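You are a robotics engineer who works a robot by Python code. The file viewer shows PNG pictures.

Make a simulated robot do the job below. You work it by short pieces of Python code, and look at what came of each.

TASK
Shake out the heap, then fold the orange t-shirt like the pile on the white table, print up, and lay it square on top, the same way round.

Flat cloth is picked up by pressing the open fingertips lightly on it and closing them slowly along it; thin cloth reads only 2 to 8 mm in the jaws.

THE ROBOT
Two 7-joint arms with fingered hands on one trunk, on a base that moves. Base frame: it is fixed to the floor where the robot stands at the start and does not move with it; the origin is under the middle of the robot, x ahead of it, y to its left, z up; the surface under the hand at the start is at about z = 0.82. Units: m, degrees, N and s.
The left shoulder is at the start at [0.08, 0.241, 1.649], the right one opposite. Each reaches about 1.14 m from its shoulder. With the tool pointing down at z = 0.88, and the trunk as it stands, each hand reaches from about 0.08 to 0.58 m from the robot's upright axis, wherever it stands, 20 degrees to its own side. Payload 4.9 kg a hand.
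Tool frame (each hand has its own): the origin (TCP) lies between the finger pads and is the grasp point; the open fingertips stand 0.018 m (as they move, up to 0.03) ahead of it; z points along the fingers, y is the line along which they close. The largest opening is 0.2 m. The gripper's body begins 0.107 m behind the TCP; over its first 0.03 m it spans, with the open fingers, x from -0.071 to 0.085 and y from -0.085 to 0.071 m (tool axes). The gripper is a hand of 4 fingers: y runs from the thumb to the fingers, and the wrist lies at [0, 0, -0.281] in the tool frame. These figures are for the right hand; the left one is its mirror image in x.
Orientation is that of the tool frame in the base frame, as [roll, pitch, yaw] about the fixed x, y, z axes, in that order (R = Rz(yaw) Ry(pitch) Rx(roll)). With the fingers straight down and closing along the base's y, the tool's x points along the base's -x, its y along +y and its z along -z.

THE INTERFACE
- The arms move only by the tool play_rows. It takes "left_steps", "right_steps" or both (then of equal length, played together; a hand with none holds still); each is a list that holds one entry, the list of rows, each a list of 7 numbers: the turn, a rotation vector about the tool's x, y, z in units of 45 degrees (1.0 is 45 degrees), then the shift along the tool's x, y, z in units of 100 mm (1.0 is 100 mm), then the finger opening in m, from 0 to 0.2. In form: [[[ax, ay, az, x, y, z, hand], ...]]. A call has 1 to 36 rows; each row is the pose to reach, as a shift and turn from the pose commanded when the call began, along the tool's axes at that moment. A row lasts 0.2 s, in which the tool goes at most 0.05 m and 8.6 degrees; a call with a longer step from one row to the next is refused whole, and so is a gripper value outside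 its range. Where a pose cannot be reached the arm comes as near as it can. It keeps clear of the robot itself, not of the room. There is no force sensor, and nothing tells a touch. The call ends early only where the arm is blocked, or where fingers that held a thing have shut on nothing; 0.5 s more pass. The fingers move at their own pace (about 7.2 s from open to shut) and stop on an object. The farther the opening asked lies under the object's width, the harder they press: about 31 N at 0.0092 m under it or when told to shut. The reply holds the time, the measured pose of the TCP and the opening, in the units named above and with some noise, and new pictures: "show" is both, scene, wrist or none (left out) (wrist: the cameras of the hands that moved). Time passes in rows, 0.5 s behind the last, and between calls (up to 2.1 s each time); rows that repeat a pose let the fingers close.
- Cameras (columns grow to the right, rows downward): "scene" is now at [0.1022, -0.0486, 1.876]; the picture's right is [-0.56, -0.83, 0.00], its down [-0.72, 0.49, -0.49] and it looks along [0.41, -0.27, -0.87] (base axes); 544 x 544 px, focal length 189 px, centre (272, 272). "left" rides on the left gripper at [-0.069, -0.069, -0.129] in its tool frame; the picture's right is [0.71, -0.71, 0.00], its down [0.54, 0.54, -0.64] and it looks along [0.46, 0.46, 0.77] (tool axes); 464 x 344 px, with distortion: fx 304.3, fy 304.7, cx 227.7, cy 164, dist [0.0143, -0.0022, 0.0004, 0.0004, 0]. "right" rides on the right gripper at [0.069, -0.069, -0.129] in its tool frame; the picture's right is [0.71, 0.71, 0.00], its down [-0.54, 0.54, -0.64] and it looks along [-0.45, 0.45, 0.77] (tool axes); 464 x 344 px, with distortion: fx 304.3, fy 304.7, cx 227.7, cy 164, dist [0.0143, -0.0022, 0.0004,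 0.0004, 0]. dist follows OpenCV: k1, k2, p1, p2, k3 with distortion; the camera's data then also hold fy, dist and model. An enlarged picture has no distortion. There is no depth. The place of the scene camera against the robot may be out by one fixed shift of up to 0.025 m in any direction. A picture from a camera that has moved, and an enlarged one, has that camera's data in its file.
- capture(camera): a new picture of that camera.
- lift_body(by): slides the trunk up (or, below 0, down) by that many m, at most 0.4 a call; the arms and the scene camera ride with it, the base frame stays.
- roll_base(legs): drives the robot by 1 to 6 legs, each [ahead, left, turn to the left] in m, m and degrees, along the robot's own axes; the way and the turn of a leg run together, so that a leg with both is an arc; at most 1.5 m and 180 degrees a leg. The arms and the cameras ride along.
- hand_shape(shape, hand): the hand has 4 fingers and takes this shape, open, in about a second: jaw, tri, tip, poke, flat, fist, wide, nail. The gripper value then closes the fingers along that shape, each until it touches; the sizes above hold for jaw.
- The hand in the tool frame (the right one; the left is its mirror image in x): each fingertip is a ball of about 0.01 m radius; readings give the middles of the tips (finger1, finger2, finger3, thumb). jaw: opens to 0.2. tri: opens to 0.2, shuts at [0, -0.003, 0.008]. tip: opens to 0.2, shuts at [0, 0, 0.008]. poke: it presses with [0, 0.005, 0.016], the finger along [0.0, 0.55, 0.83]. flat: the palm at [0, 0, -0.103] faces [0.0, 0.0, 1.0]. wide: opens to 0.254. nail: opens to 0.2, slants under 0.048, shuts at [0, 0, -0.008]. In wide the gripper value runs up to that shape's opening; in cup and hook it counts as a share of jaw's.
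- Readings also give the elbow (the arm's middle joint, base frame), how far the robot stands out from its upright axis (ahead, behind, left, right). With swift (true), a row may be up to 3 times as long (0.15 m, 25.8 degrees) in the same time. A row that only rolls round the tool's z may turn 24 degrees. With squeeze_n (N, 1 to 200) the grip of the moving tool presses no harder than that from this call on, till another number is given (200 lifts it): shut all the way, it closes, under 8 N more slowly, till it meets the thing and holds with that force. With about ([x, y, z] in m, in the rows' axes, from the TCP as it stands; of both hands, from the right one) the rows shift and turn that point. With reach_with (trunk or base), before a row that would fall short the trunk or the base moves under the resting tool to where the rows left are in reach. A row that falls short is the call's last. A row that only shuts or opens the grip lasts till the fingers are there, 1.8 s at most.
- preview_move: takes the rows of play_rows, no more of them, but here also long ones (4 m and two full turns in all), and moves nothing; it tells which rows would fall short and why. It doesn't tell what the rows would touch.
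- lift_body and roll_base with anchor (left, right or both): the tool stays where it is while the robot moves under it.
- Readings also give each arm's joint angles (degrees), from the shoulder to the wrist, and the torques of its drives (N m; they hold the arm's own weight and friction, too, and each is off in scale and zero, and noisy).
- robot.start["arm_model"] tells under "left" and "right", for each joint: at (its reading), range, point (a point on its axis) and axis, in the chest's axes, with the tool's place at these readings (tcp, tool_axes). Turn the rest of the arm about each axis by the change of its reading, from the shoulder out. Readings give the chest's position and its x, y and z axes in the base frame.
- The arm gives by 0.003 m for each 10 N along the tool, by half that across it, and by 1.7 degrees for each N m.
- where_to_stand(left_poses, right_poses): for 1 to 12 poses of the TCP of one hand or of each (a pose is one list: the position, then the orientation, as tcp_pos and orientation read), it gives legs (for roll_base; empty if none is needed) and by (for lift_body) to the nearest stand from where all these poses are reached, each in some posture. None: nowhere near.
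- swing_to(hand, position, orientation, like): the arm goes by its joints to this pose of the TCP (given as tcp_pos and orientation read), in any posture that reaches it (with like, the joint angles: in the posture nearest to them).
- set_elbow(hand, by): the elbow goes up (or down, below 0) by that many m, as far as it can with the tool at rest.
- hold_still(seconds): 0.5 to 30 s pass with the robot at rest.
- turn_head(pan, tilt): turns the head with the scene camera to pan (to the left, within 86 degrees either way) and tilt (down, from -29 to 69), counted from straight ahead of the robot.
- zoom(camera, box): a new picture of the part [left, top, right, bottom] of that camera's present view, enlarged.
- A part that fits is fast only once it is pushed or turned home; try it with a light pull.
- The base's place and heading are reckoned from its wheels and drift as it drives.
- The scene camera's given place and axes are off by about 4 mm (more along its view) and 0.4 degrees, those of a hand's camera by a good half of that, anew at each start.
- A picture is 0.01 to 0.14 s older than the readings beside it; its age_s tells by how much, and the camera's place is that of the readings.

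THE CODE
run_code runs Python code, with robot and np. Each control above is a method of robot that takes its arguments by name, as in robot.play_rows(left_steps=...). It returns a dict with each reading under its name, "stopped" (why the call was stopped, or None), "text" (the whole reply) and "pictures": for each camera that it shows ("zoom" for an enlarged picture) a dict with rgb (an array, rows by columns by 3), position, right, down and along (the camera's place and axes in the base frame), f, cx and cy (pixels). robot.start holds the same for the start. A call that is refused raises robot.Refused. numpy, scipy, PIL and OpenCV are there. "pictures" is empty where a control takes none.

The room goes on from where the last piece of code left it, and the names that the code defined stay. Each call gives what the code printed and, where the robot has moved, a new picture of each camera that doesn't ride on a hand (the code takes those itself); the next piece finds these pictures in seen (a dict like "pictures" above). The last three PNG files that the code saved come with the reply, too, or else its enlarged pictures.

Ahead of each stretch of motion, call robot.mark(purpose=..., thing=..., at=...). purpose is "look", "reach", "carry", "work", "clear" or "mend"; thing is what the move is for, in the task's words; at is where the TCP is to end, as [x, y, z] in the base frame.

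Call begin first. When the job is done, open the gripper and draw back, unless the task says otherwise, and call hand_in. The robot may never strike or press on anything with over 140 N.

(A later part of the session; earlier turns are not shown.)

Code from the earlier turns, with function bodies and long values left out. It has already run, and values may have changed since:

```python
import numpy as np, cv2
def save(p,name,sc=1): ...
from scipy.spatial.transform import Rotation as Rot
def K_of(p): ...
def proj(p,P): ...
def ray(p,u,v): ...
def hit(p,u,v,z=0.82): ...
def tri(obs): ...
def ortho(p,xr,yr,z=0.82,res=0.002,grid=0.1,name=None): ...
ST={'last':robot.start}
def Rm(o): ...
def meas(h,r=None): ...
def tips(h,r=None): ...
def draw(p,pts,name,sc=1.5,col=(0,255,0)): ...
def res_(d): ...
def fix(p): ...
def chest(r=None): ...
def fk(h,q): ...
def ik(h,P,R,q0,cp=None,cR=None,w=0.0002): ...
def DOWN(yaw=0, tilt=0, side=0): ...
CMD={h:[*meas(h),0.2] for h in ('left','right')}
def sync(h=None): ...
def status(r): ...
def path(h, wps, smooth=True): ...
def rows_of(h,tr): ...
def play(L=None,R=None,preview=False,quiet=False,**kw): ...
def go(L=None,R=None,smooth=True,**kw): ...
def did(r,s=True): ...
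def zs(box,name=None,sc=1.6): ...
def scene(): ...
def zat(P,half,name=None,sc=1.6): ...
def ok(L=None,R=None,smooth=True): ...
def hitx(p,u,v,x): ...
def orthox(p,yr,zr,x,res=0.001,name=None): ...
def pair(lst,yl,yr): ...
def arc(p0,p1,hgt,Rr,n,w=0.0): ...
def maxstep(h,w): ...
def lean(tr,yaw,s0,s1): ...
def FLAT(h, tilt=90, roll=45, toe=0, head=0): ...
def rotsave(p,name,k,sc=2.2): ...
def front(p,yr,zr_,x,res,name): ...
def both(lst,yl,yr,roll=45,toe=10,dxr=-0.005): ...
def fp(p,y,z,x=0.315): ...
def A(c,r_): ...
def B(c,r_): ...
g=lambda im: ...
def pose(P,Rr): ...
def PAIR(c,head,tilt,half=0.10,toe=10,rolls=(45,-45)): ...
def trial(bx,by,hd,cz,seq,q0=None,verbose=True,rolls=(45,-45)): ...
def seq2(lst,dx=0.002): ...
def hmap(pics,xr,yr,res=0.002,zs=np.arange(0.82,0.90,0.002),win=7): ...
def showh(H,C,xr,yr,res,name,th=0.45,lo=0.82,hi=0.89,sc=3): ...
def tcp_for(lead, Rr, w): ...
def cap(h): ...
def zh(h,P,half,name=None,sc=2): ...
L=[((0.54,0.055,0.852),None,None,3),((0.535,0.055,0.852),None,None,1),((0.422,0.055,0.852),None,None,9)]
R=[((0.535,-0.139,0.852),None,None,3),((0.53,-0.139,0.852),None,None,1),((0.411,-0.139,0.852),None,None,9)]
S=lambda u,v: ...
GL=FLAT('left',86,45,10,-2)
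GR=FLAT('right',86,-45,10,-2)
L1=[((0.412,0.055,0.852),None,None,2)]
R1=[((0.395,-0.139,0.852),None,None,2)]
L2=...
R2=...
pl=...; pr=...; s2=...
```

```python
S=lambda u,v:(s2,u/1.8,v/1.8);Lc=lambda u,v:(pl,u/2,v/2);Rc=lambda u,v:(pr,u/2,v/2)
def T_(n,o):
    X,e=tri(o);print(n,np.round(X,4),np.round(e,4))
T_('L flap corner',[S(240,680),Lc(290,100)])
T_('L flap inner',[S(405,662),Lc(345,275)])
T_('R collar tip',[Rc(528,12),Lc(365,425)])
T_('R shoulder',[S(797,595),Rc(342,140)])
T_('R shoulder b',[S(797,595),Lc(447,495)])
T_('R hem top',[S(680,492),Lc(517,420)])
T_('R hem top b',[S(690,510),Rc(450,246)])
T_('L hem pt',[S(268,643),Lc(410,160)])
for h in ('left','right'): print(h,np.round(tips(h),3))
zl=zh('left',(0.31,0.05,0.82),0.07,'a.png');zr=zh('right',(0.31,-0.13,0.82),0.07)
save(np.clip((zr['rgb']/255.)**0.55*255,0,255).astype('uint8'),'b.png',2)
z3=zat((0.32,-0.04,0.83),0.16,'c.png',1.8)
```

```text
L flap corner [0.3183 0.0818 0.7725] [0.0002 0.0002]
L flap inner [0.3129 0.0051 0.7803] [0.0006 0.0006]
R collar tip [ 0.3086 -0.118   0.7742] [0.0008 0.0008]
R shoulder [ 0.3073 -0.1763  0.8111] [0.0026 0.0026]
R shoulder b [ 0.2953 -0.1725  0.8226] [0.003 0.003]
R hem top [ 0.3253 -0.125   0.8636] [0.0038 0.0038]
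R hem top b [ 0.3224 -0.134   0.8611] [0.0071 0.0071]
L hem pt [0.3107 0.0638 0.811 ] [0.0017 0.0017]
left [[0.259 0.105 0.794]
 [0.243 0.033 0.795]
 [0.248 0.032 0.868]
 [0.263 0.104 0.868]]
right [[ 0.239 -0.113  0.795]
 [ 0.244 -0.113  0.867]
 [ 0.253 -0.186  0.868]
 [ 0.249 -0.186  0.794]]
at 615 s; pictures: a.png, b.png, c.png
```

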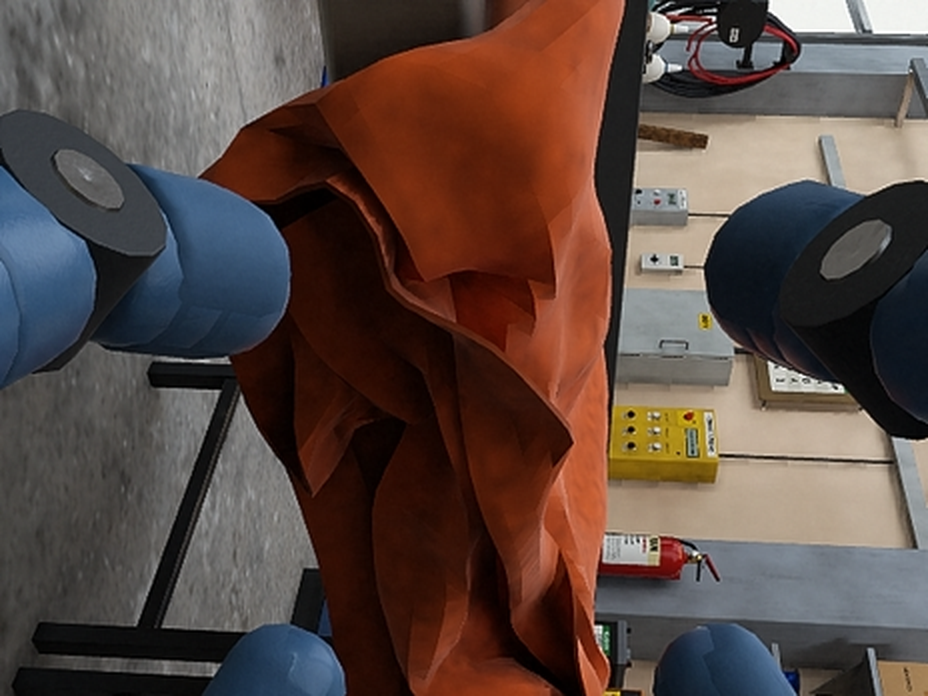

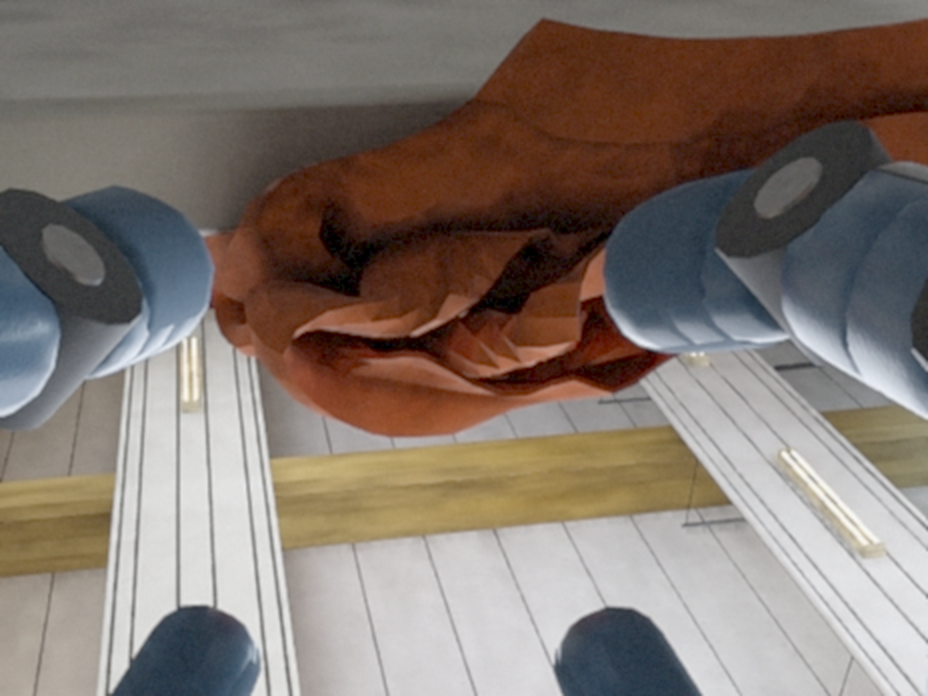

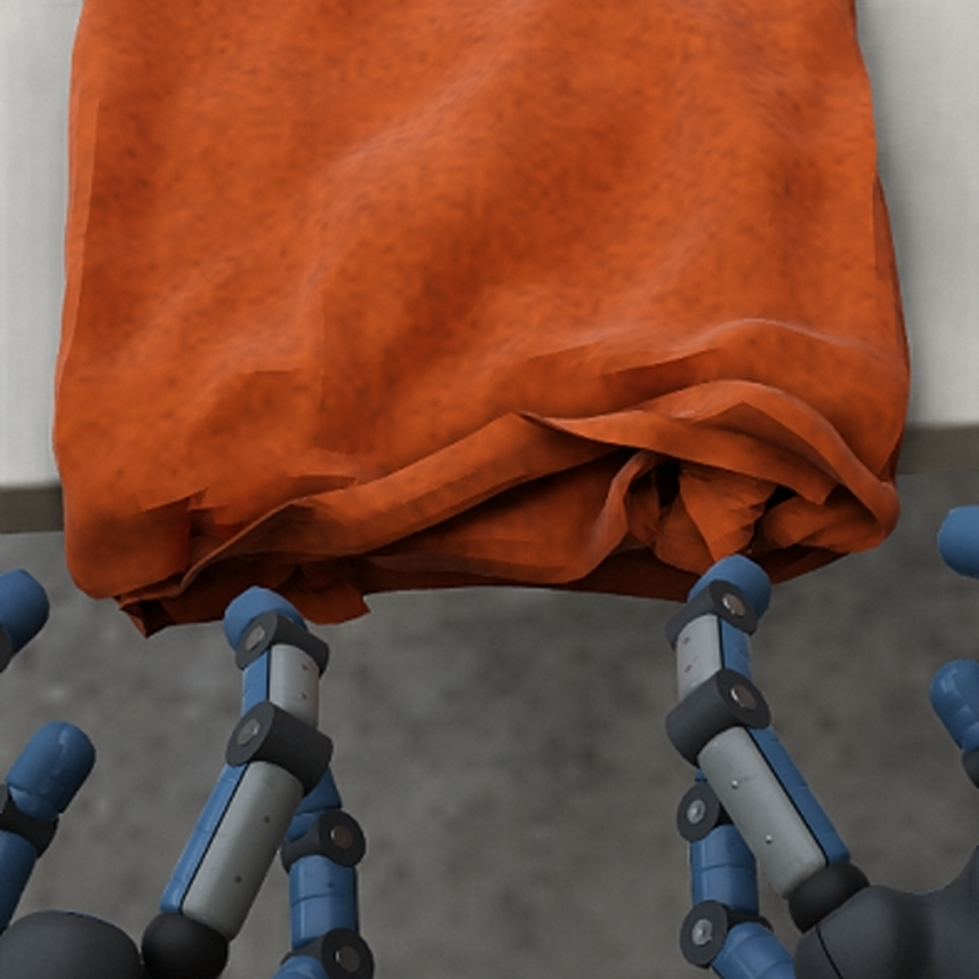

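```python
def lowpose(h,x,y,z,w,tilt,toe=6):
    Rr=FLAT(h,tilt,45 if h=='left' else -45,toe,-1.5)
    Tt=np.array([[1,0,0],[0,1,0],[-1,0,0],[0,-1,0]])*(w/2+0.01)+[0,0,0.008]
    W=Rr.apply(Tt);i=np.argsort(W[:,2])[:2]
    return np.array([x,y,z])-W[i].mean(0),Rr,W
pL,RL,WL=lowpose('left',0.342,0.048,0.756,0.135,92);pR,RR,WR=lowpose('right',0.333,-0.135,0.767,0.135,92)
print(np.round(pL+WL,3),np.round(pR+WR,3))
L=[(pL+[-0.075,0.006,0],RL,0.135,9),(pL,RL,None,6)];R=[(pR+[-0.072,-0.006,0],RR,0.135,9),(pR,RR,None,6)]
robot.mark(purpose='reach',thing='collar end of the orange t-shirt',at=[float(v) for v in pL])
if ok(L,R):
    r=go(L,R)
    s2=zat((0.33,-0.04,0.83),0.2,'a.png',1.8)
    pl=cap('left');pr=cap('right');save(pl,'b.png',2);save(np.clip((pr['rgb']/255.)**0.6*255,0,255).astype('uint8'),'c.png',2)
    for h in ('left','right'): print(h,np.round(tips(h),3))
```

```text
[[ 0.331 -0.006  0.866]
 [ 0.335 -0.006  0.756]
 [ 0.349  0.102  0.756]
 [ 0.345  0.103  0.866]] [[ 0.329 -0.08   0.767]
 [ 0.325 -0.081  0.877]
 [ 0.333 -0.19   0.877]
 [ 0.337 -0.19   0.767]]
every row is in reach
left fingertips at the last pose, as now bent (base frame): [[0.346, 0.085, 0.774], [0.337, 0.012, 0.774], [0.334, 0.012, 0.847], [0.344, 0.085, 0.847]]
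right fingertips at the last pose, as now bent (base frame): [[0.33, -0.098, 0.785], [0.327, -0.098, 0.859], [0.333, -0.171, 0.859], [0.336, -0.171, 0.785]]
t 618.3 stopped None
left [0.3329 0.0498 0.8099] [-87.4 -45.1 -99.4] w 0.1346 q [43.9, 56.6, -137.3, 96.9, -56.4, -80.4, -11.0] elb [-0.007, 0.413, 1.053]
right [ 0.3242 -0.1355  0.8219] [87.5 45.  92.6] w 0.1355 q [36.6, 57.5, -135.8, 97.4, -51.8, -84.7, 77.4] elb [-0.006, -0.489, 1.06]
base [-0.3746, -0.0417, -2.0] chest [-0.3729, -0.0427, 1.3245]
left [[ 0.35   0.102  0.756]
 [ 0.335 -0.005  0.756]
 [ 0.333 -0.005  0.865]
 [ 0.347  0.103  0.864]]
right [[ 0.329 -0.081  0.767]
 [ 0.326 -0.08   0.877]
 [ 0.334 -0.189  0.876]
 [ 0.337 -0.189  0.768]]
at 619 s; pictures: scene, a.png, b.png, c.png
```

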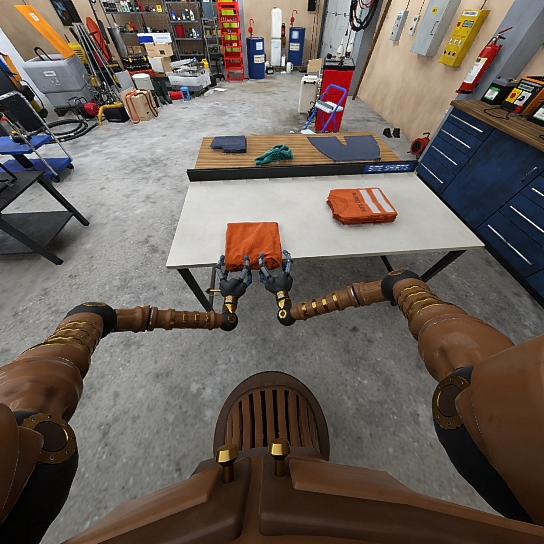

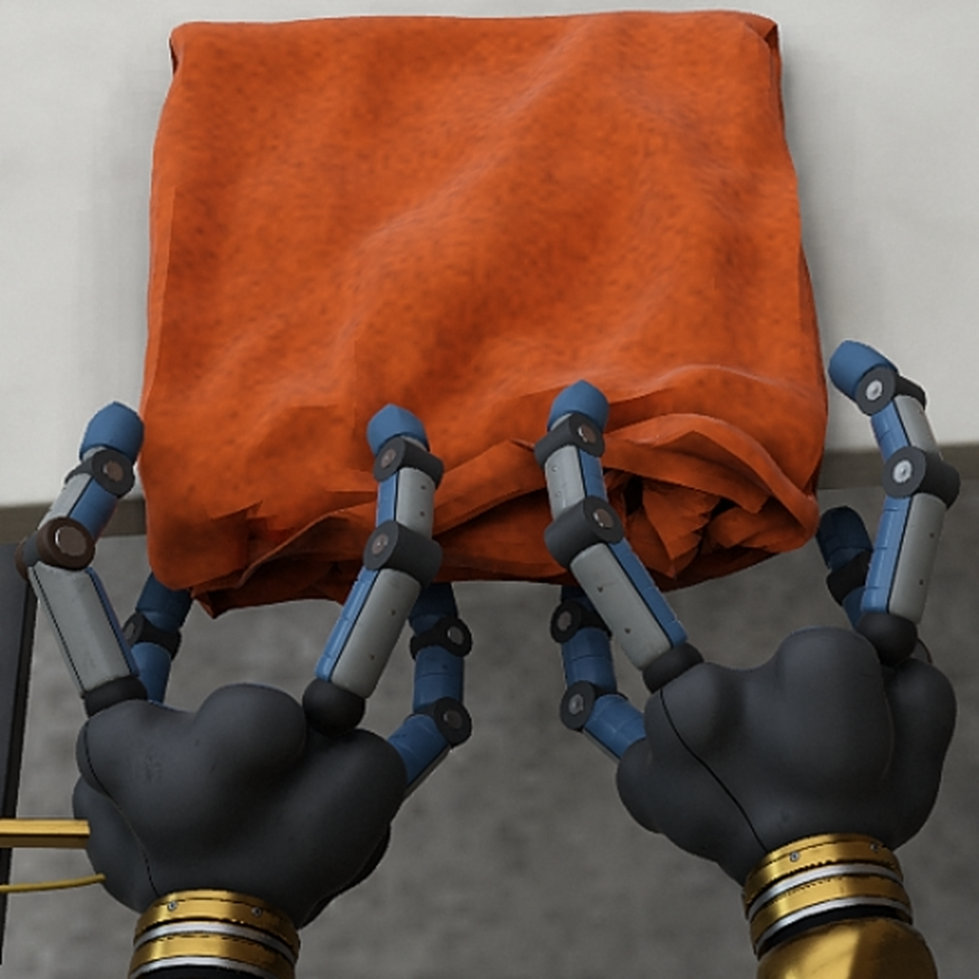

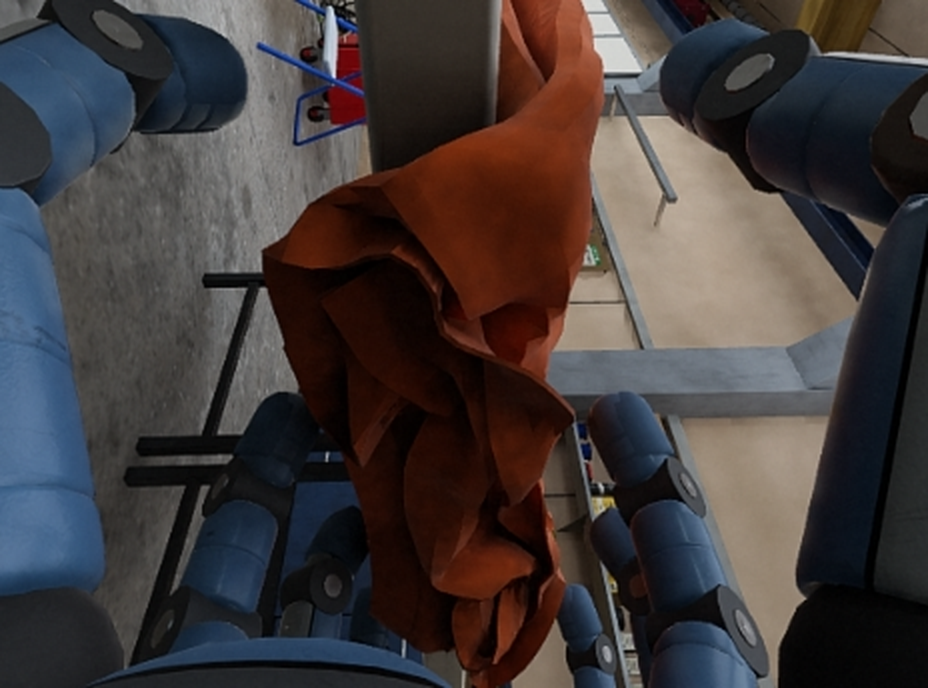

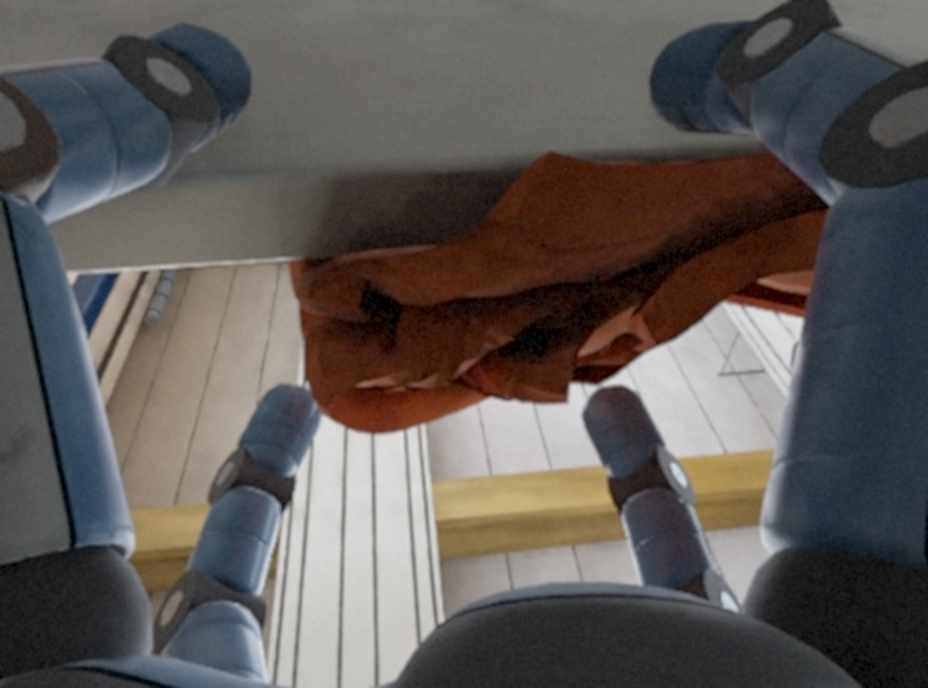

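```python
def scoop(h,keys,n=4):
    K=np.array(keys);out=[]
    for a,b in zip(K[:-1],K[1:]):
        for k in range(1,n+1):
            w,x,y,z,t=a+(b-a)*k/n;p,Rr,_=lowpose(h,x,y,z,w,t);out.append((p,Rr,float(w),1))
    return out
KL=[(0.135,0.342,0.048,0.756,92),(0.113,0.335,0.048,0.773,93),(0.091,0.327,0.048,0.790,93),(0.069,0.326,0.049,0.808,92)]
KR=[(0.135,0.333,-0.135,0.767,92),(0.113,0.325,-0.135,0.783,93),(0.091,0.321,-0.135,0.799,93),(0.069,0.321,-0.136,0.815,92)]
L=scoop('left',KL);R=scoop('right',KR)
def look3(P=(0.33,-0.04,0.83),half=0.18):
    global s2,pl,pr
    s2=zat(P,half,'a.png',1.8)
    pl=cap('left');pr=cap('right');save(np.clip((pl['rgb']/255.)**0.75*255,0,255).astype('uint8'),'b.png',2);save(np.clip((pr['rgb']/255.)**0.6*255,0,255).astype('uint8'),'c.png',2)
    for h in ('left','right'): print(h,np.round(tips(h),3).tolist())
if ok(L,R):
    r=go(L,R);look3()
```

```text
every row is in reach
left fingertips at the last pose, as now bent (base frame): [[0.334, 0.103, 0.785], [0.32, -0.005, 0.785], [0.316, -0.004, 0.893], [0.33, 0.104, 0.893]]
right fingertips at the last pose, as now bent (base frame): [[0.318, -0.081, 0.792], [0.314, -0.081, 0.901], [0.322, -0.19, 0.901], [0.326, -0.19, 0.792]]
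t 622.1 stopped None
left [0.3174 0.0509 0.8383] [-87.3 -45.1 -99.5] w 0.0698 q [45.8, 58.3, -137.9, 102.8, -55.9, -82.0, -14.3] elb [-0.009, 0.428, 1.064]
right [ 0.3129 -0.1363  0.8464] [86.8 44.8 92.2] w 0.0524 q [38.3, 58.8, -136.0, 102.0, -52.1, -86.1, 75.0] elb [-0.008, -0.501, 1.067]
base [-0.3747, -0.0417, -2.0] chest [-0.3732, -0.0426, 1.3245]
left [[0.331, 0.08, 0.807], [0.322, 0.02, 0.807], [0.32, 0.019, 0.869], [0.328, 0.081, 0.87]]
right [[0.317, -0.117, 0.829], [0.315, -0.117, 0.865], [0.317, -0.155, 0.865], [0.321, -0.158, 0.824]]
at 623 s; pictures: scene, a.png, b.png, c.png
```

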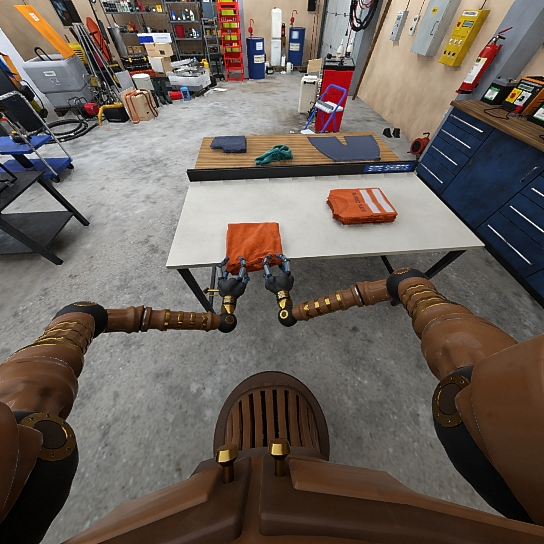

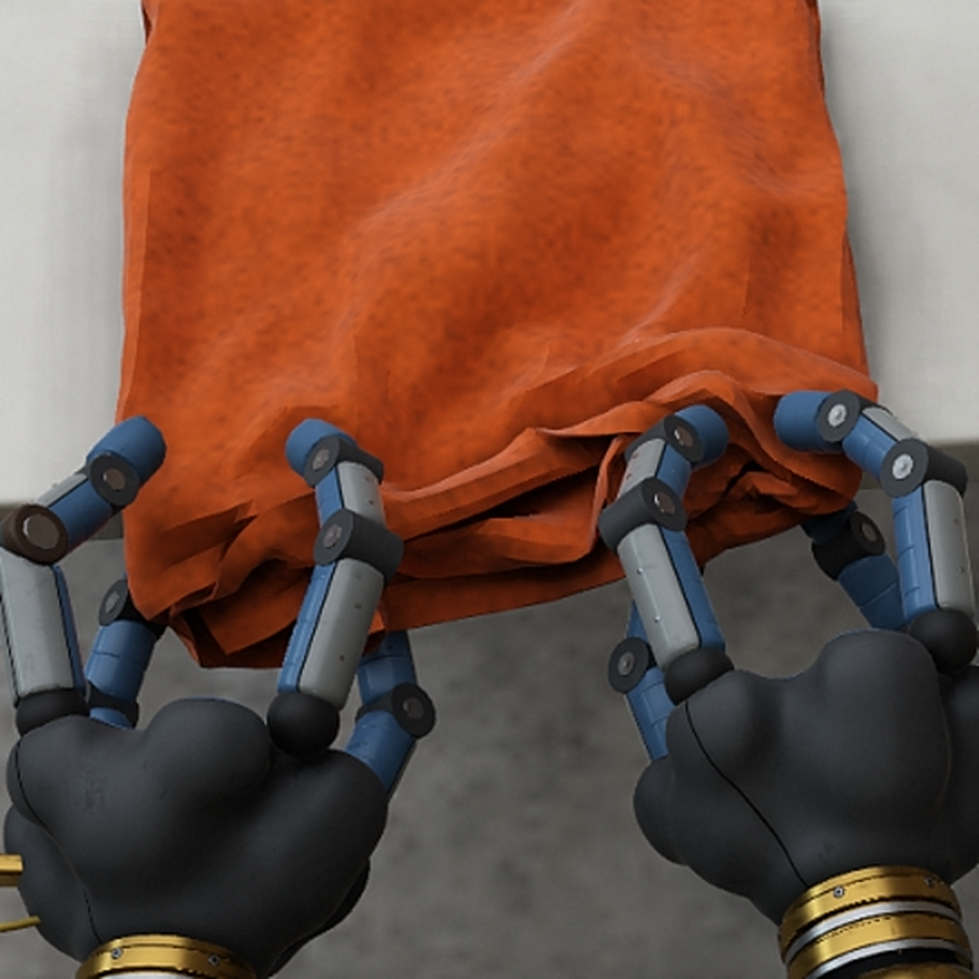

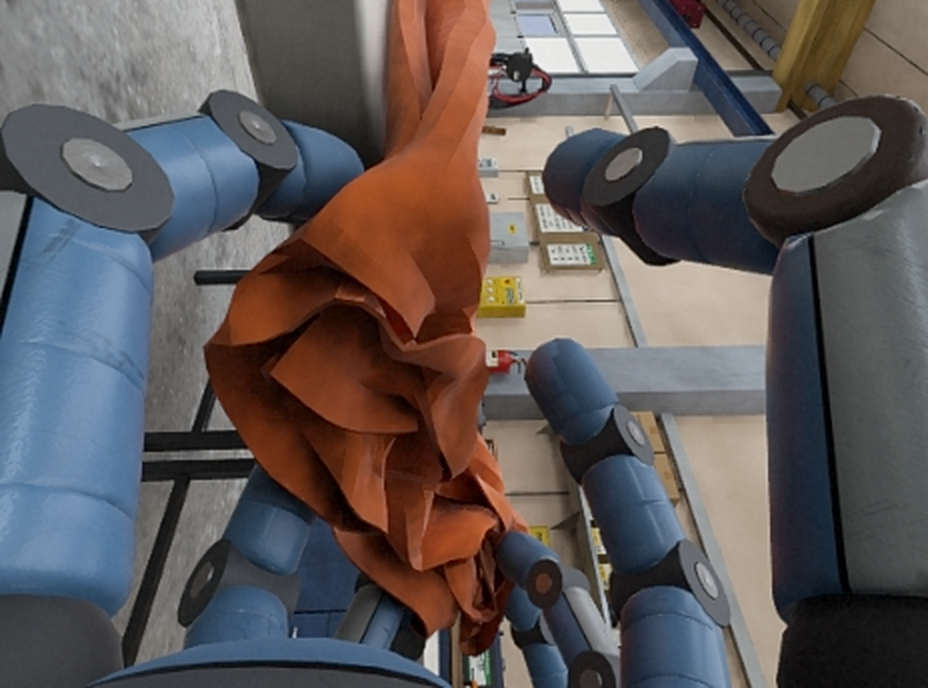

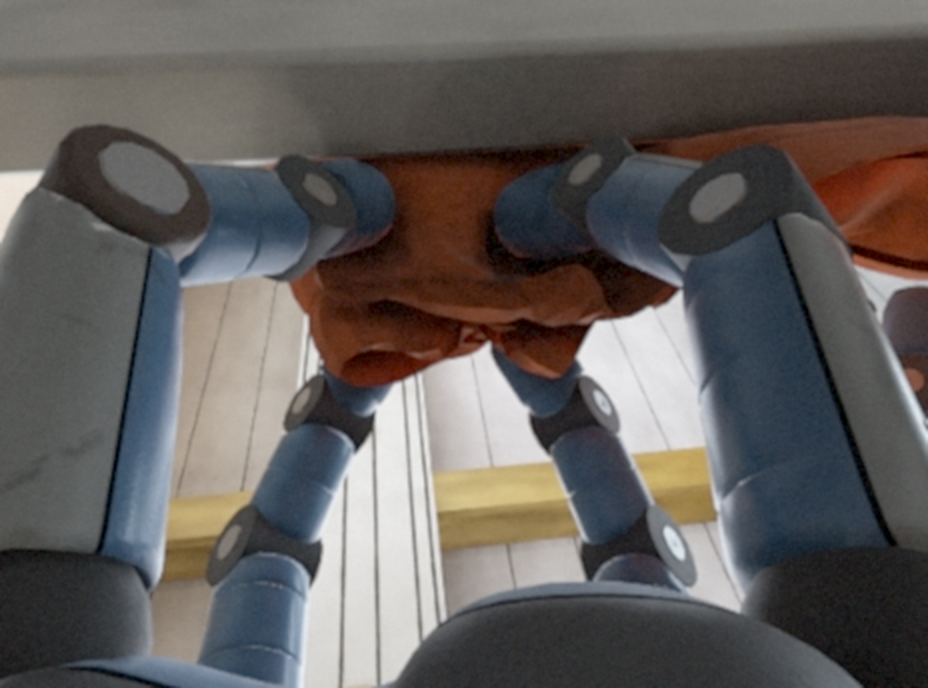

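```python
pa,Ra,_=lowpose('right',0.319,-0.138,0.827,0.082,88);pb,Rb_,Wb=lowpose('right',0.324,-0.139,0.830,0.082,72)
p0=CMD['right'][0];print(p0,pa,pb,np.round(pb+Wb,3))
R=[((p0+pa)/2+[-0.002,0,0],None,0.082,3),(pa,Ra,None,4),(pb,Rb_,None,5)]
pl_,Rl_,_=lowpose('left',0.328,0.051,0.822,0.069,82)
L=[(None,None,None,4),(pl_,Rl_,None,8)]
if ok(L,R):
    r=go(L,R);look3()
```

```text
[ 0.31193475 -0.13671345  0.84616789] [ 0.3122842  -0.13852854  0.86331967] [ 0.32752456 -0.13872261  0.86676956] [[ 0.321 -0.103  0.83 ]
 [ 0.343 -0.101  0.899]
 [ 0.349 -0.173  0.899]
 [ 0.327 -0.175  0.83 ]]
every row is in reach
left fingertips at the last pose, as now bent (base frame): [[0.332, 0.082, 0.822], [0.324, 0.021, 0.822], [0.333, 0.019, 0.884], [0.341, 0.081, 0.883]]
right fingertips at the last pose, as now bent (base frame): [[0.326, -0.116, 0.844], [0.34, -0.115, 0.886], [0.343, -0.159, 0.886], [0.33, -0.163, 0.841]]
t 627.5 stopped None
left [0.325 0.052 0.854] [-101.   -44.4  -89.7] w 0.0694 q [47.4, 62.8, -134.5, 111.0, -43.0, -77.7, -21.3] elb [-0.0, 0.449, 1.094]
right [ 0.3279 -0.1378  0.8673] [114.5  42.3 111.7] w 0.0811 q [40.4, 67.4, -128.5, 114.8, -24.8, -77.9, 63.6] elb [0.013, -0.534, 1.129]
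base [-0.3747, -0.0417, -2.0] chest [-0.373, -0.0427, 1.3242]
left [[0.333, 0.082, 0.822], [0.324, 0.022, 0.822], [0.333, 0.018, 0.885], [0.341, 0.081, 0.884]]
right [[0.322, -0.102, 0.83], [0.343, -0.1, 0.9], [0.349, -0.173, 0.9], [0.329, -0.174, 0.83]]
at 628 s; pictures: scene, a.png, b.png, c.png
```

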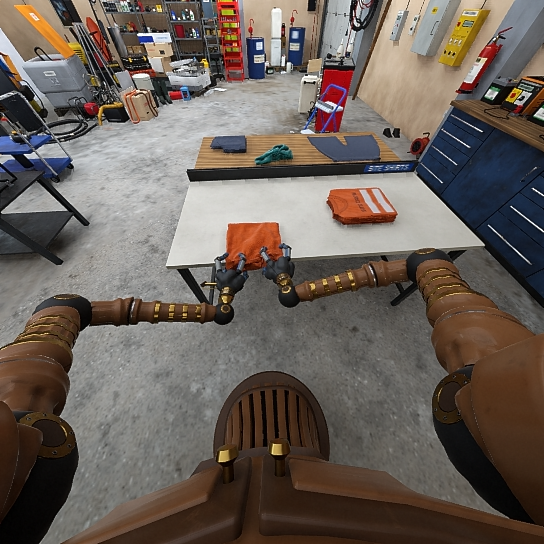

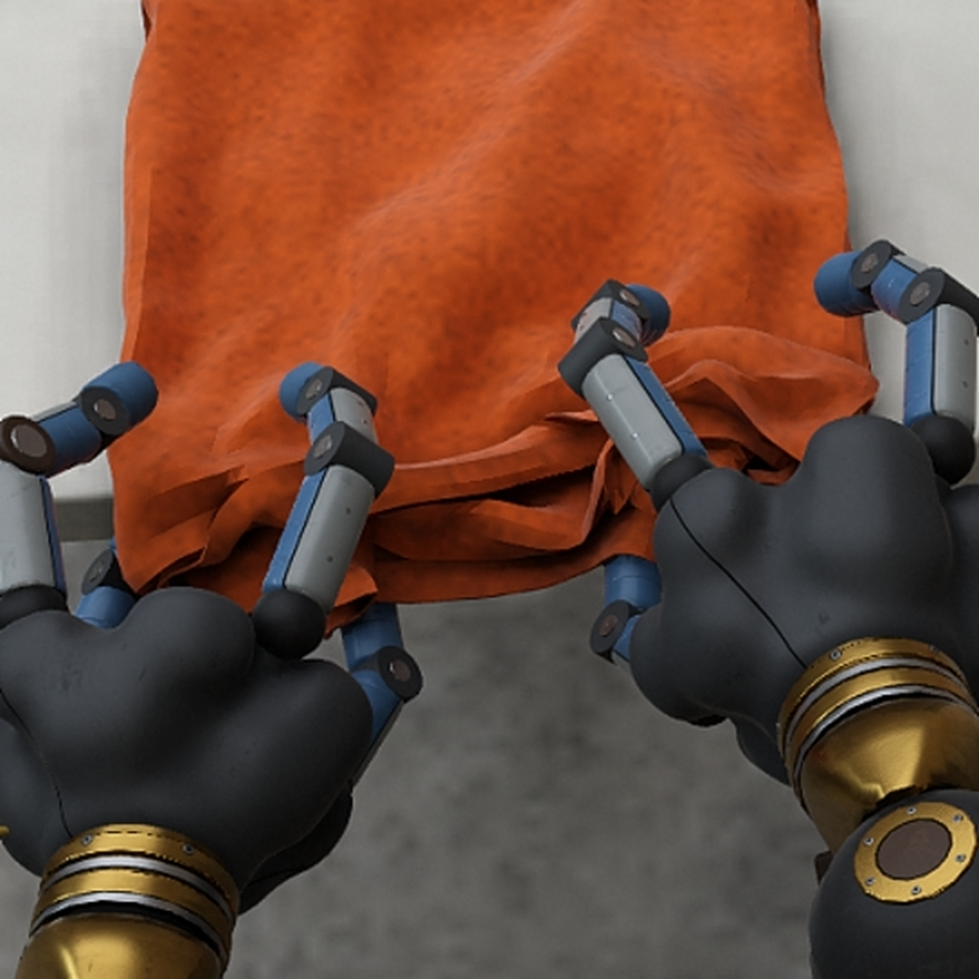

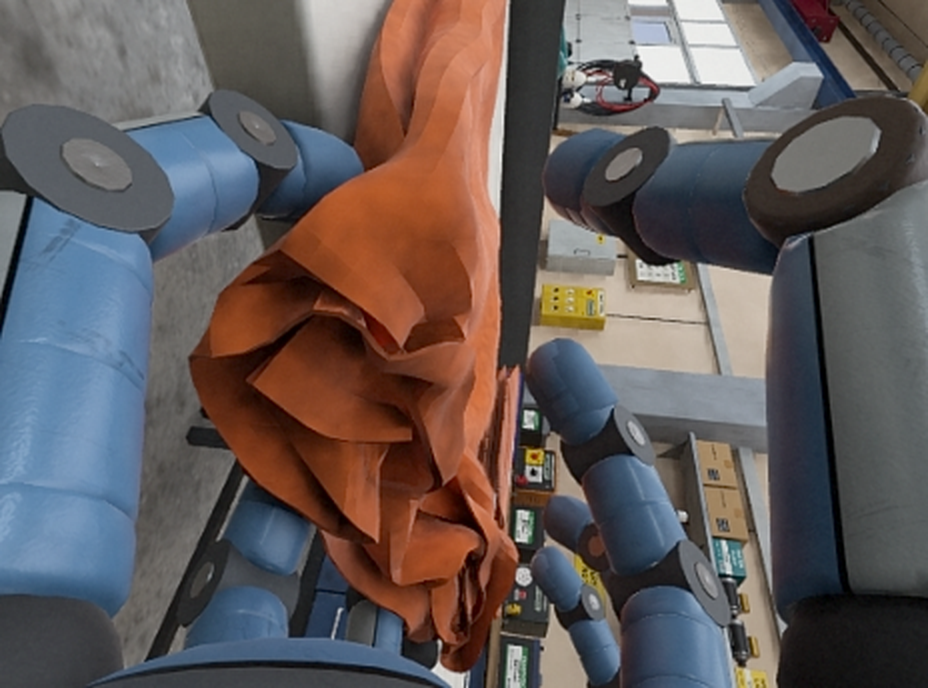

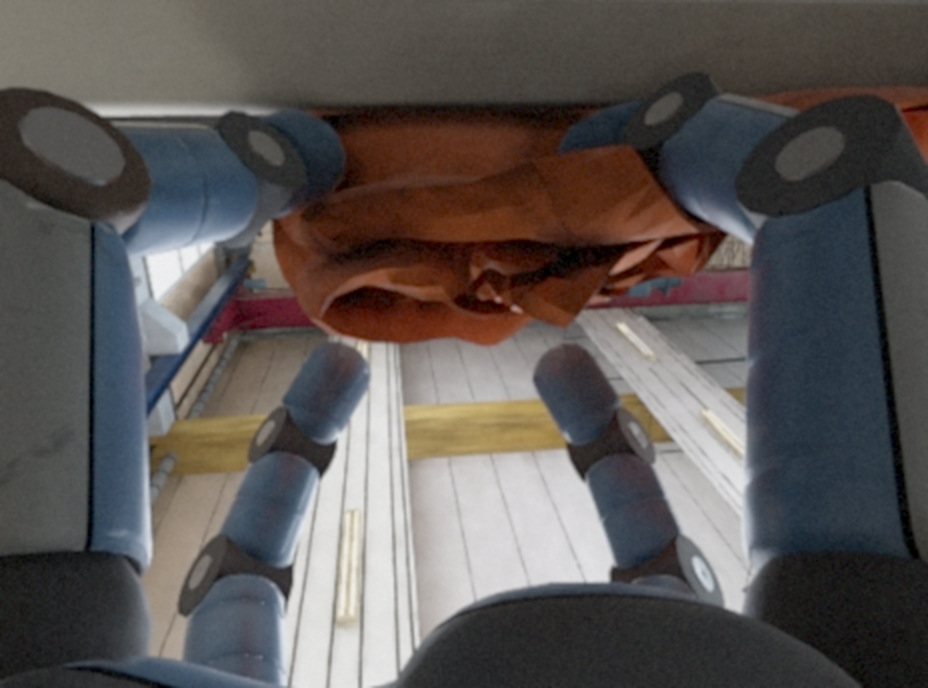

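```python
robot.mark(purpose='reach',thing='collar end of the orange t-shirt',at=[0.331,0.054,0.853])
GL=FLAT('left',78,45,6,-1.5);GR=FLAT('right',74,-45,6,-1.5)
L=[((0.327,0.053,0.853),None,0.0,5),((0.331,0.054,0.853),GL,0.0,7),(None,None,0.0,2)]
R=[((0.329,-0.139,0.863),None,0.0,5),((0.332,-0.140,0.857),GR,0.0,7),(None,None,0.0,2)]
if ok(L,R):
    r=go(L,R);look3()
```

```text
every row is in reach
left fingertips at the last pose, as now bent (base frame): [[0.337, 0.085, 0.82], [0.328, 0.023, 0.82], [0.341, 0.021, 0.882], [0.349, 0.083, 0.881]]
right fingertips at the last pose, as now bent (base frame): [[0.327, -0.104, 0.82], [0.347, -0.102, 0.89], [0.353, -0.174, 0.89], [0.334, -0.175, 0.82]]
t 633.3 stopped None
left [0.3315 0.0545 0.8525] [-106.7  -44.   -85.7] w 0.0017 q [47.6, 64.3, -132.9, 112.4, -37.3, -75.5, -23.1] elb [0.004, 0.454, 1.105]
right [ 0.3322 -0.1391  0.8571] [112.1  42.6 110. ] w 0.0104 q [40.4, 66.0, -129.4, 112.5, -28.2, -77.2, 65.2] elb [0.009, -0.531, 1.119]
base [-0.3747, -0.0417, -2.0] chest [-0.373, -0.0426, 1.3242]
left [[0.338, 0.064, 0.837], [0.338, 0.046, 0.84], [0.342, 0.046, 0.859], [0.343, 0.061, 0.858]]
right [[0.335, -0.126, 0.844], [0.343, -0.126, 0.87], [0.344, -0.146, 0.866], [0.338, -0.147, 0.847]]
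at 634 s; pictures: scene, a.png, b.png, c.png
```

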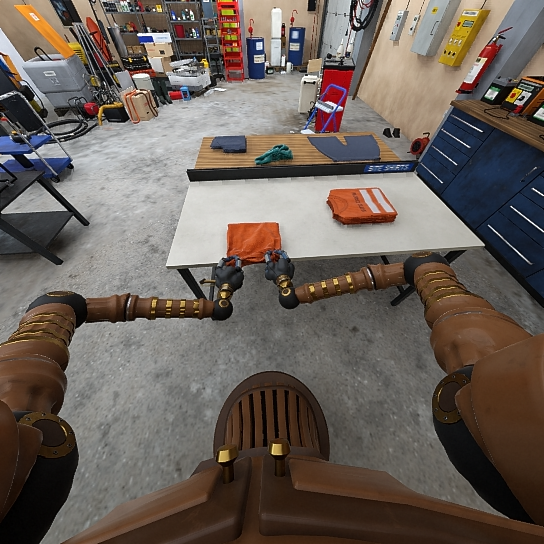

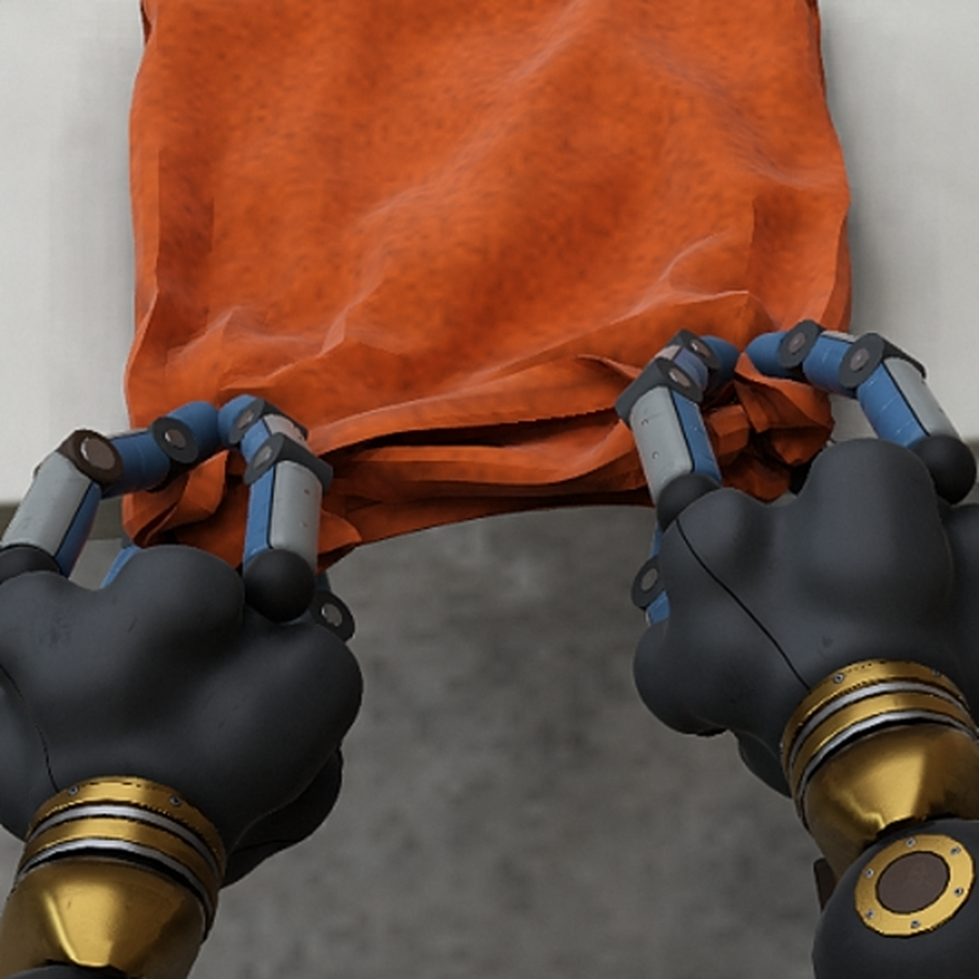

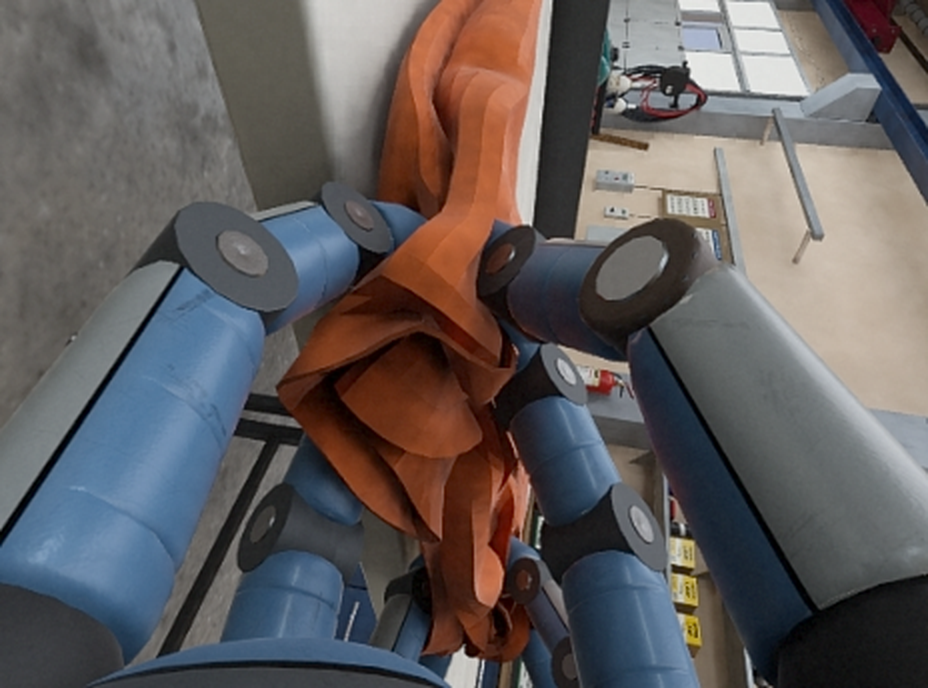

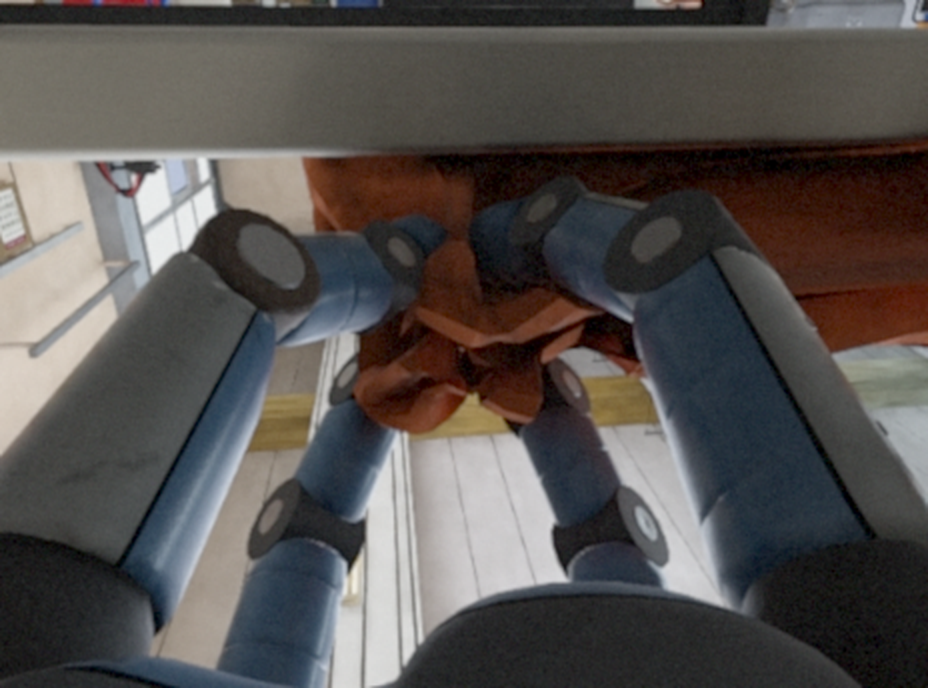

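```python
zp=zat((0.69,-0.69,0.86),0.26,'a.png',1.6)
ortho(zp,(0.48,0.90),(-0.95,-0.45),z=0.865,res=0.0006,grid=0.05,name='b.png')
ql=np.array(ST['last']['left_joint angles']);qr=np.array(ST['last']['right_joint angles'])
print('lift');q1=trial(-0.375,-0.042,-2,1.324,[((0.34,-0.042,0.90),-1.5,72),((0.37,-0.042,1.0),-1.5,50),((0.40,-0.042,1.10),-1.5,25),((0.40,-0.042,1.19),-1.5,5)],q0=(ql,qr))
for bx,by,hd in ((0.08,-0.25,-2),(0.08,-0.33,-2),(0.08,-0.25,-12)):
    print(bx,by,hd)
    c0=np.array([bx,by,1.19])+np.r_[Rot.from_euler('z',hd,degrees=True).apply([0.775,0.027,0])[:2],0]
    trial(bx,by,hd,1.324,[(c0,hd,5),((0.78,-0.52,1.19),30,2),((0.72,-0.74,1.19),62,0),((0.69,-0.872,1.17),90,0),((0.69,-0.747,1.085),90,-18),((0.69,-0.672,1.02),90,-30),((0.69,-0.622,0.958),90,-42),((0.69,-0.59,0.895),90,-55),((0.69,-0.48,0.91),90,-55)],q0=q1)
```

```text
lift
   [ 0.34 -0.04  0.9 ] -1.5 72 | 0.0 [  49.4   72.  -129.   119.2  -25.7  -68.8  -24.9] [0.019 0.485 1.161] | 0.0 [  43.6   71.2 -127.6  117.6  -23.9  -71.5   65.4] [ 0.01  -0.556  1.159]
   [ 0.37 -0.04  1.  ] -1.5 50 | 0.0 [  45.9   93.4 -113.5  123.5   23.6  -58.8  -33.8] [0.061 0.483 1.334] | 0.0 [  41.6   90.2 -111.2  121.9   24.3  -62.2   54.6] [ 0.047 -0.562  1.313]
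   [ 0.4  -0.04  1.1 ] -1.5 25 | 0.0 [ 43.6  96.1 -91.9 106.4  76.9 -66.8 -69.9] [0.073 0.464 1.37 ] | 0.0 [ 38.6  93.5 -90.  104.7  74.6 -69.9  21.9] [ 0.062 -0.541  1.354]
   [ 0.4  -0.04  1.19] -1.5 5 | 0.0 [ 35.5  99.3 -82.9  85.4 101.2 -87.1 -83.7] [0.102 0.409 1.402] | 0.0 [ 30.6  97.2 -80.7  83.6  98.3 -89.    8.4] [ 0.091 -0.485  1.389]
0.08 -0.25 -2
   [ 0.86 -0.25  1.19] -2 5 | 0.0 [ 35.4  99.2 -82.9  85.1 101.2 -87.1 -84.4] [0.558 0.2   1.401] | 0.0 [ 30.6  97.2 -80.7  83.8  98.3 -88.9   9. ] [ 0.546 -0.694  1.389]
   [ 0.78 -0.52  1.19] 30 2 | 0.0 [  9.4 104.3 -87.8  89.   98.9 -84.  -22.8] [0.602 0.007 1.437] | 0.0 [  47.5   94.4  -77.5   76.2  101.9 -101.6  -45.5] [ 0.471 -0.802  1.37 ]
   [ 0.72 -0.74  1.19] 62 0 | 0.0 [-28.2 103.6 -94.4  56.3  95.4 -88.8  13.2] [ 0.523 -0.262  1.427] | 0.0 [  51.9   96.4  -80.6   61.1   97.5 -109.5  -97.5] [ 0.445 -0.824  1.383]
   [ 0.69 -0.87  1.17] 90 0 | 0.0622 [-59.3  98.1 -99.5  11.   90.7 -85.1  26.5] [ 0.345 -0.417  1.382] | 0.0 [  54.4   96.5  -84.    56.7   92.5 -108.8 -134.1] [ 0.43  -0.837  1.382]
   [ 0.69 -0.75  1.08] 90 -18 | 0.0808 [-56.3  92.5 -92.3   4.   92.2 -82.6  18.9] [ 0.367 -0.41   1.344] | 0.0 [  50.6   93.2  -91.4   80.7   82.3 -106.5 -106.9] [ 0.455 -0.819  1.351]
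   [ 0.69 -0.67  1.02] 90 -30 | 0.1631 [-50.1  87.1 -81.3   4.   91.  -78.6  10.6] [ 0.41  -0.386  1.309] | 0.0 [  41.7   90.   -98.7   84.6   75.2 -108.7  -93. ] [ 0.502 -0.769  1.32 ]
   [ 0.69 -0.62  0.96] 90 -42 | 0.2164 [-41.9  79.1 -63.4   4.   91.  -72.3  -7.4] [ 0.461 -0.342  1.259] | 0.0 [  31.6   85.8 -106.2   80.9   68.9 -111.8  -84.1] [ 0.544 -0.703  1.282]
   [ 0.69 -0.59  0.9 ] 90 -55 | 0.2312 [-31.9  63.8 -34.2   4.   97.5 -66.9 -46.3] [ 0.501 -0.26   1.159] | 0.0 [  19.9   81.5 -116.1   70.6   66.2 -113.   -78.4] [ 0.573 -0.62   1.243]
   [ 0.69 -0.48  0.91] 90 -55 | 0.2726 [-21.5  61.3 -22.6   4.   88.7 -81.5 -55.5] [ 0.538 -0.187  1.144] | 0.0 [   7.4   84.4 -119.4   64.7   77.4 -113.   -74. ] [ 0.594 -0.527  1.263]
0.08 -0.33 -2
   [ 0.86 -0.33  1.19] -2 5 | 0.0 [ 35.4  99.2 -82.9  85.1 101.2 -87.1 -84.4] [0.558 0.12  1.401] | 0.0 [ 30.6  97.2 -80.7  83.8  98.3 -88.9   9. ] [ 0.546 -0.774  1.389]
   [ 0.78 -0.52  1.19] 30 2 | 0.0 [ 19.8 105.  -86.4  97.7 100.1 -83.  -24.3] [0.591 0.004 1.443] | 0.0 [  42.7   94.5  -77.5   79.5  102.4 -100.   -37.6] [ 0.496 -0.854  1.371]
   [ 0.72 -0.74  1.19] 62 0 | 0.0 [-15.5 106.2 -93.5  75.2  97.7 -86.6  19.4] [ 0.565 -0.256  1.448] | 0.0 [  50.2   95.6  -79.2   69.6   99.3 -109.   -86.9] [ 0.455 -0.896  1.378]
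   [ 0.69 -0.87  1.17] 90 0 | 0.0095 [ -57.2   98.9 -100.9   11.1   93.   -92.1   24.3] [ 0.359 -0.489  1.387] | 0.0 [  54.2   95.5  -81.9   67.6   94.4 -109.5 -122.5] [ 0.432 -0.916  1.375]
   [ 0.69 -0.75  1.08] 90 -18 | 0.1307 [-53.   92.9 -91.5   4.   92.9 -89.5  15.4] [ 0.39  -0.478  1.347] | 0.0 [  45.8   92.7  -90.6   84.1   84.4 -108.4  -98.5] [ 0.482 -0.873  1.348]
   [ 0.69 -0.67  1.02] 90 -30 | 0.2091 [-45.2  86.9 -77.9   4.   90.6 -85.7   5. ] [ 0.441 -0.444  1.31 ] | 0.0 [  35.1   89.6  -98.2   84.7   77.9 -110.8  -86.3] [ 0.532 -0.807  1.317]
   [ 0.69 -0.62  0.96] 90 -42 | 0.2555 [-35.   77.6 -57.5   4.   90.4 -80.3 -16.6] [ 0.499 -0.382  1.251] | 0.0 [  23.9   86.  -106.5   78.4   73.5 -113.   -78.9] [ 0.569 -0.728  1.284]
   [ 0.69 -0.59  0.9 ] 90 -55 | 0.259 [-24.2  60.8 -29.    4.   95.6 -76.7 -54.8] [ 0.526 -0.287  1.139] | 0.0 [  10.8   82.3 -117.9   65.7   73.1 -113.   -75.1] [ 0.589 -0.632  1.248]
   [ 0.69 -0.48  0.91] 90 -55 | 0.2905 [-13.3  58.4 -18.4   4.   85.6 -89.9 -62.7] [ 0.552 -0.207  1.125] | 0.0 [  -2.8   84.1 -121.1   55.7   83.  -113.   -74.1] [ 0.593 -0.528  1.259]
0.08 -0.25 -12
   [ 0.84 -0.38  1.19] -12 5 | 0.0 [ 35.4  99.2 -82.9  85.1 101.2 -87.1 -84.4] [0.629 0.11  1.401] | 0.0 [ 30.6  97.2 -80.7  83.8  98.3 -88.9   9. ] [ 0.462 -0.768  1.389]
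   [ 0.78 -0.52  1.19] 30 2 | 0.0 [ 22.9 105.5 -86.9  97.7  99.6 -83.2 -17.5] [0.638 0.014 1.447] | 0.0 [  31.4   95.5  -79.1   65.8  101.3 -101.3  -49.9] [ 0.459 -0.774  1.378]
   [ 0.72 -0.74  1.19] 62 0 | 0.0 [-14.5 105.2 -94.3  67.7  96.7 -88.   20.8] [ 0.577 -0.256  1.44 ] | 0.0 [  34.2   97.6  -83.    48.6   96.7 -108.9 -102.7] [ 0.444 -0.789  1.391]
   [ 0.69 -0.87  1.17] 90 0 | 0.0383 [ -51.3   98.7 -102.4   11.    93.8  -88.6   28.3] [ 0.371 -0.441  1.384] | 0.0 [  36.2   97.5  -86.6   43.5   92.1 -107.9 -139.4] [ 0.434 -0.801  1.387]
   [ 0.69 -0.75  1.08] 90 -18 | 0.1072 [-48.4  92.9 -94.6   4.   93.9 -86.3  21.1] [ 0.393 -0.436  1.344] | 0.0 [  34.5   94.   -93.2   70.9   82.7 -104.9 -110.6] [ 0.445 -0.793  1.356]
   [ 0.69 -0.67  1.02] 90 -30 | 0.1916 [-42.2  87.3 -82.7   4.   91.3 -82.3  13.1] [ 0.437 -0.413  1.31 ] | 0.0 [  26.    90.7 -100.1   74.7   75.7 -106.5  -97.2] [ 0.486 -0.742  1.325]
   [ 0.69 -0.62  0.96] 90 -42 | 0.247 [-33.3  79.1 -63.7   4.   90.4 -75.8  -5.6] [ 0.493 -0.368  1.259] | 0.0 [  16.    86.2 -107.2   70.4   69.5 -109.1  -89. ] [ 0.52  -0.673  1.285]
   [ 0.69 -0.59  0.9 ] 90 -55 | 0.2612 [-21.7  61.9 -31.7   4.   97.4 -70.4 -49.3] [ 0.539 -0.274  1.146] | 0.0 [   4.6   79.9 -114.3   58.5   63.8 -111.3  -85.4] [ 0.538 -0.588  1.231]
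   [ 0.69 -0.48  0.91] 90 -55 | 0.3016 [-10.9  58.5 -19.3   4.   87.8 -85.  -59.3] [ 0.574 -0.197  1.125] | 0.0 [  -7.5   81.2 -115.7   51.    71.8 -113.   -82.9] [ 0.549 -0.496  1.24 ]
at 634 s; pictures: a.png, b.png
```

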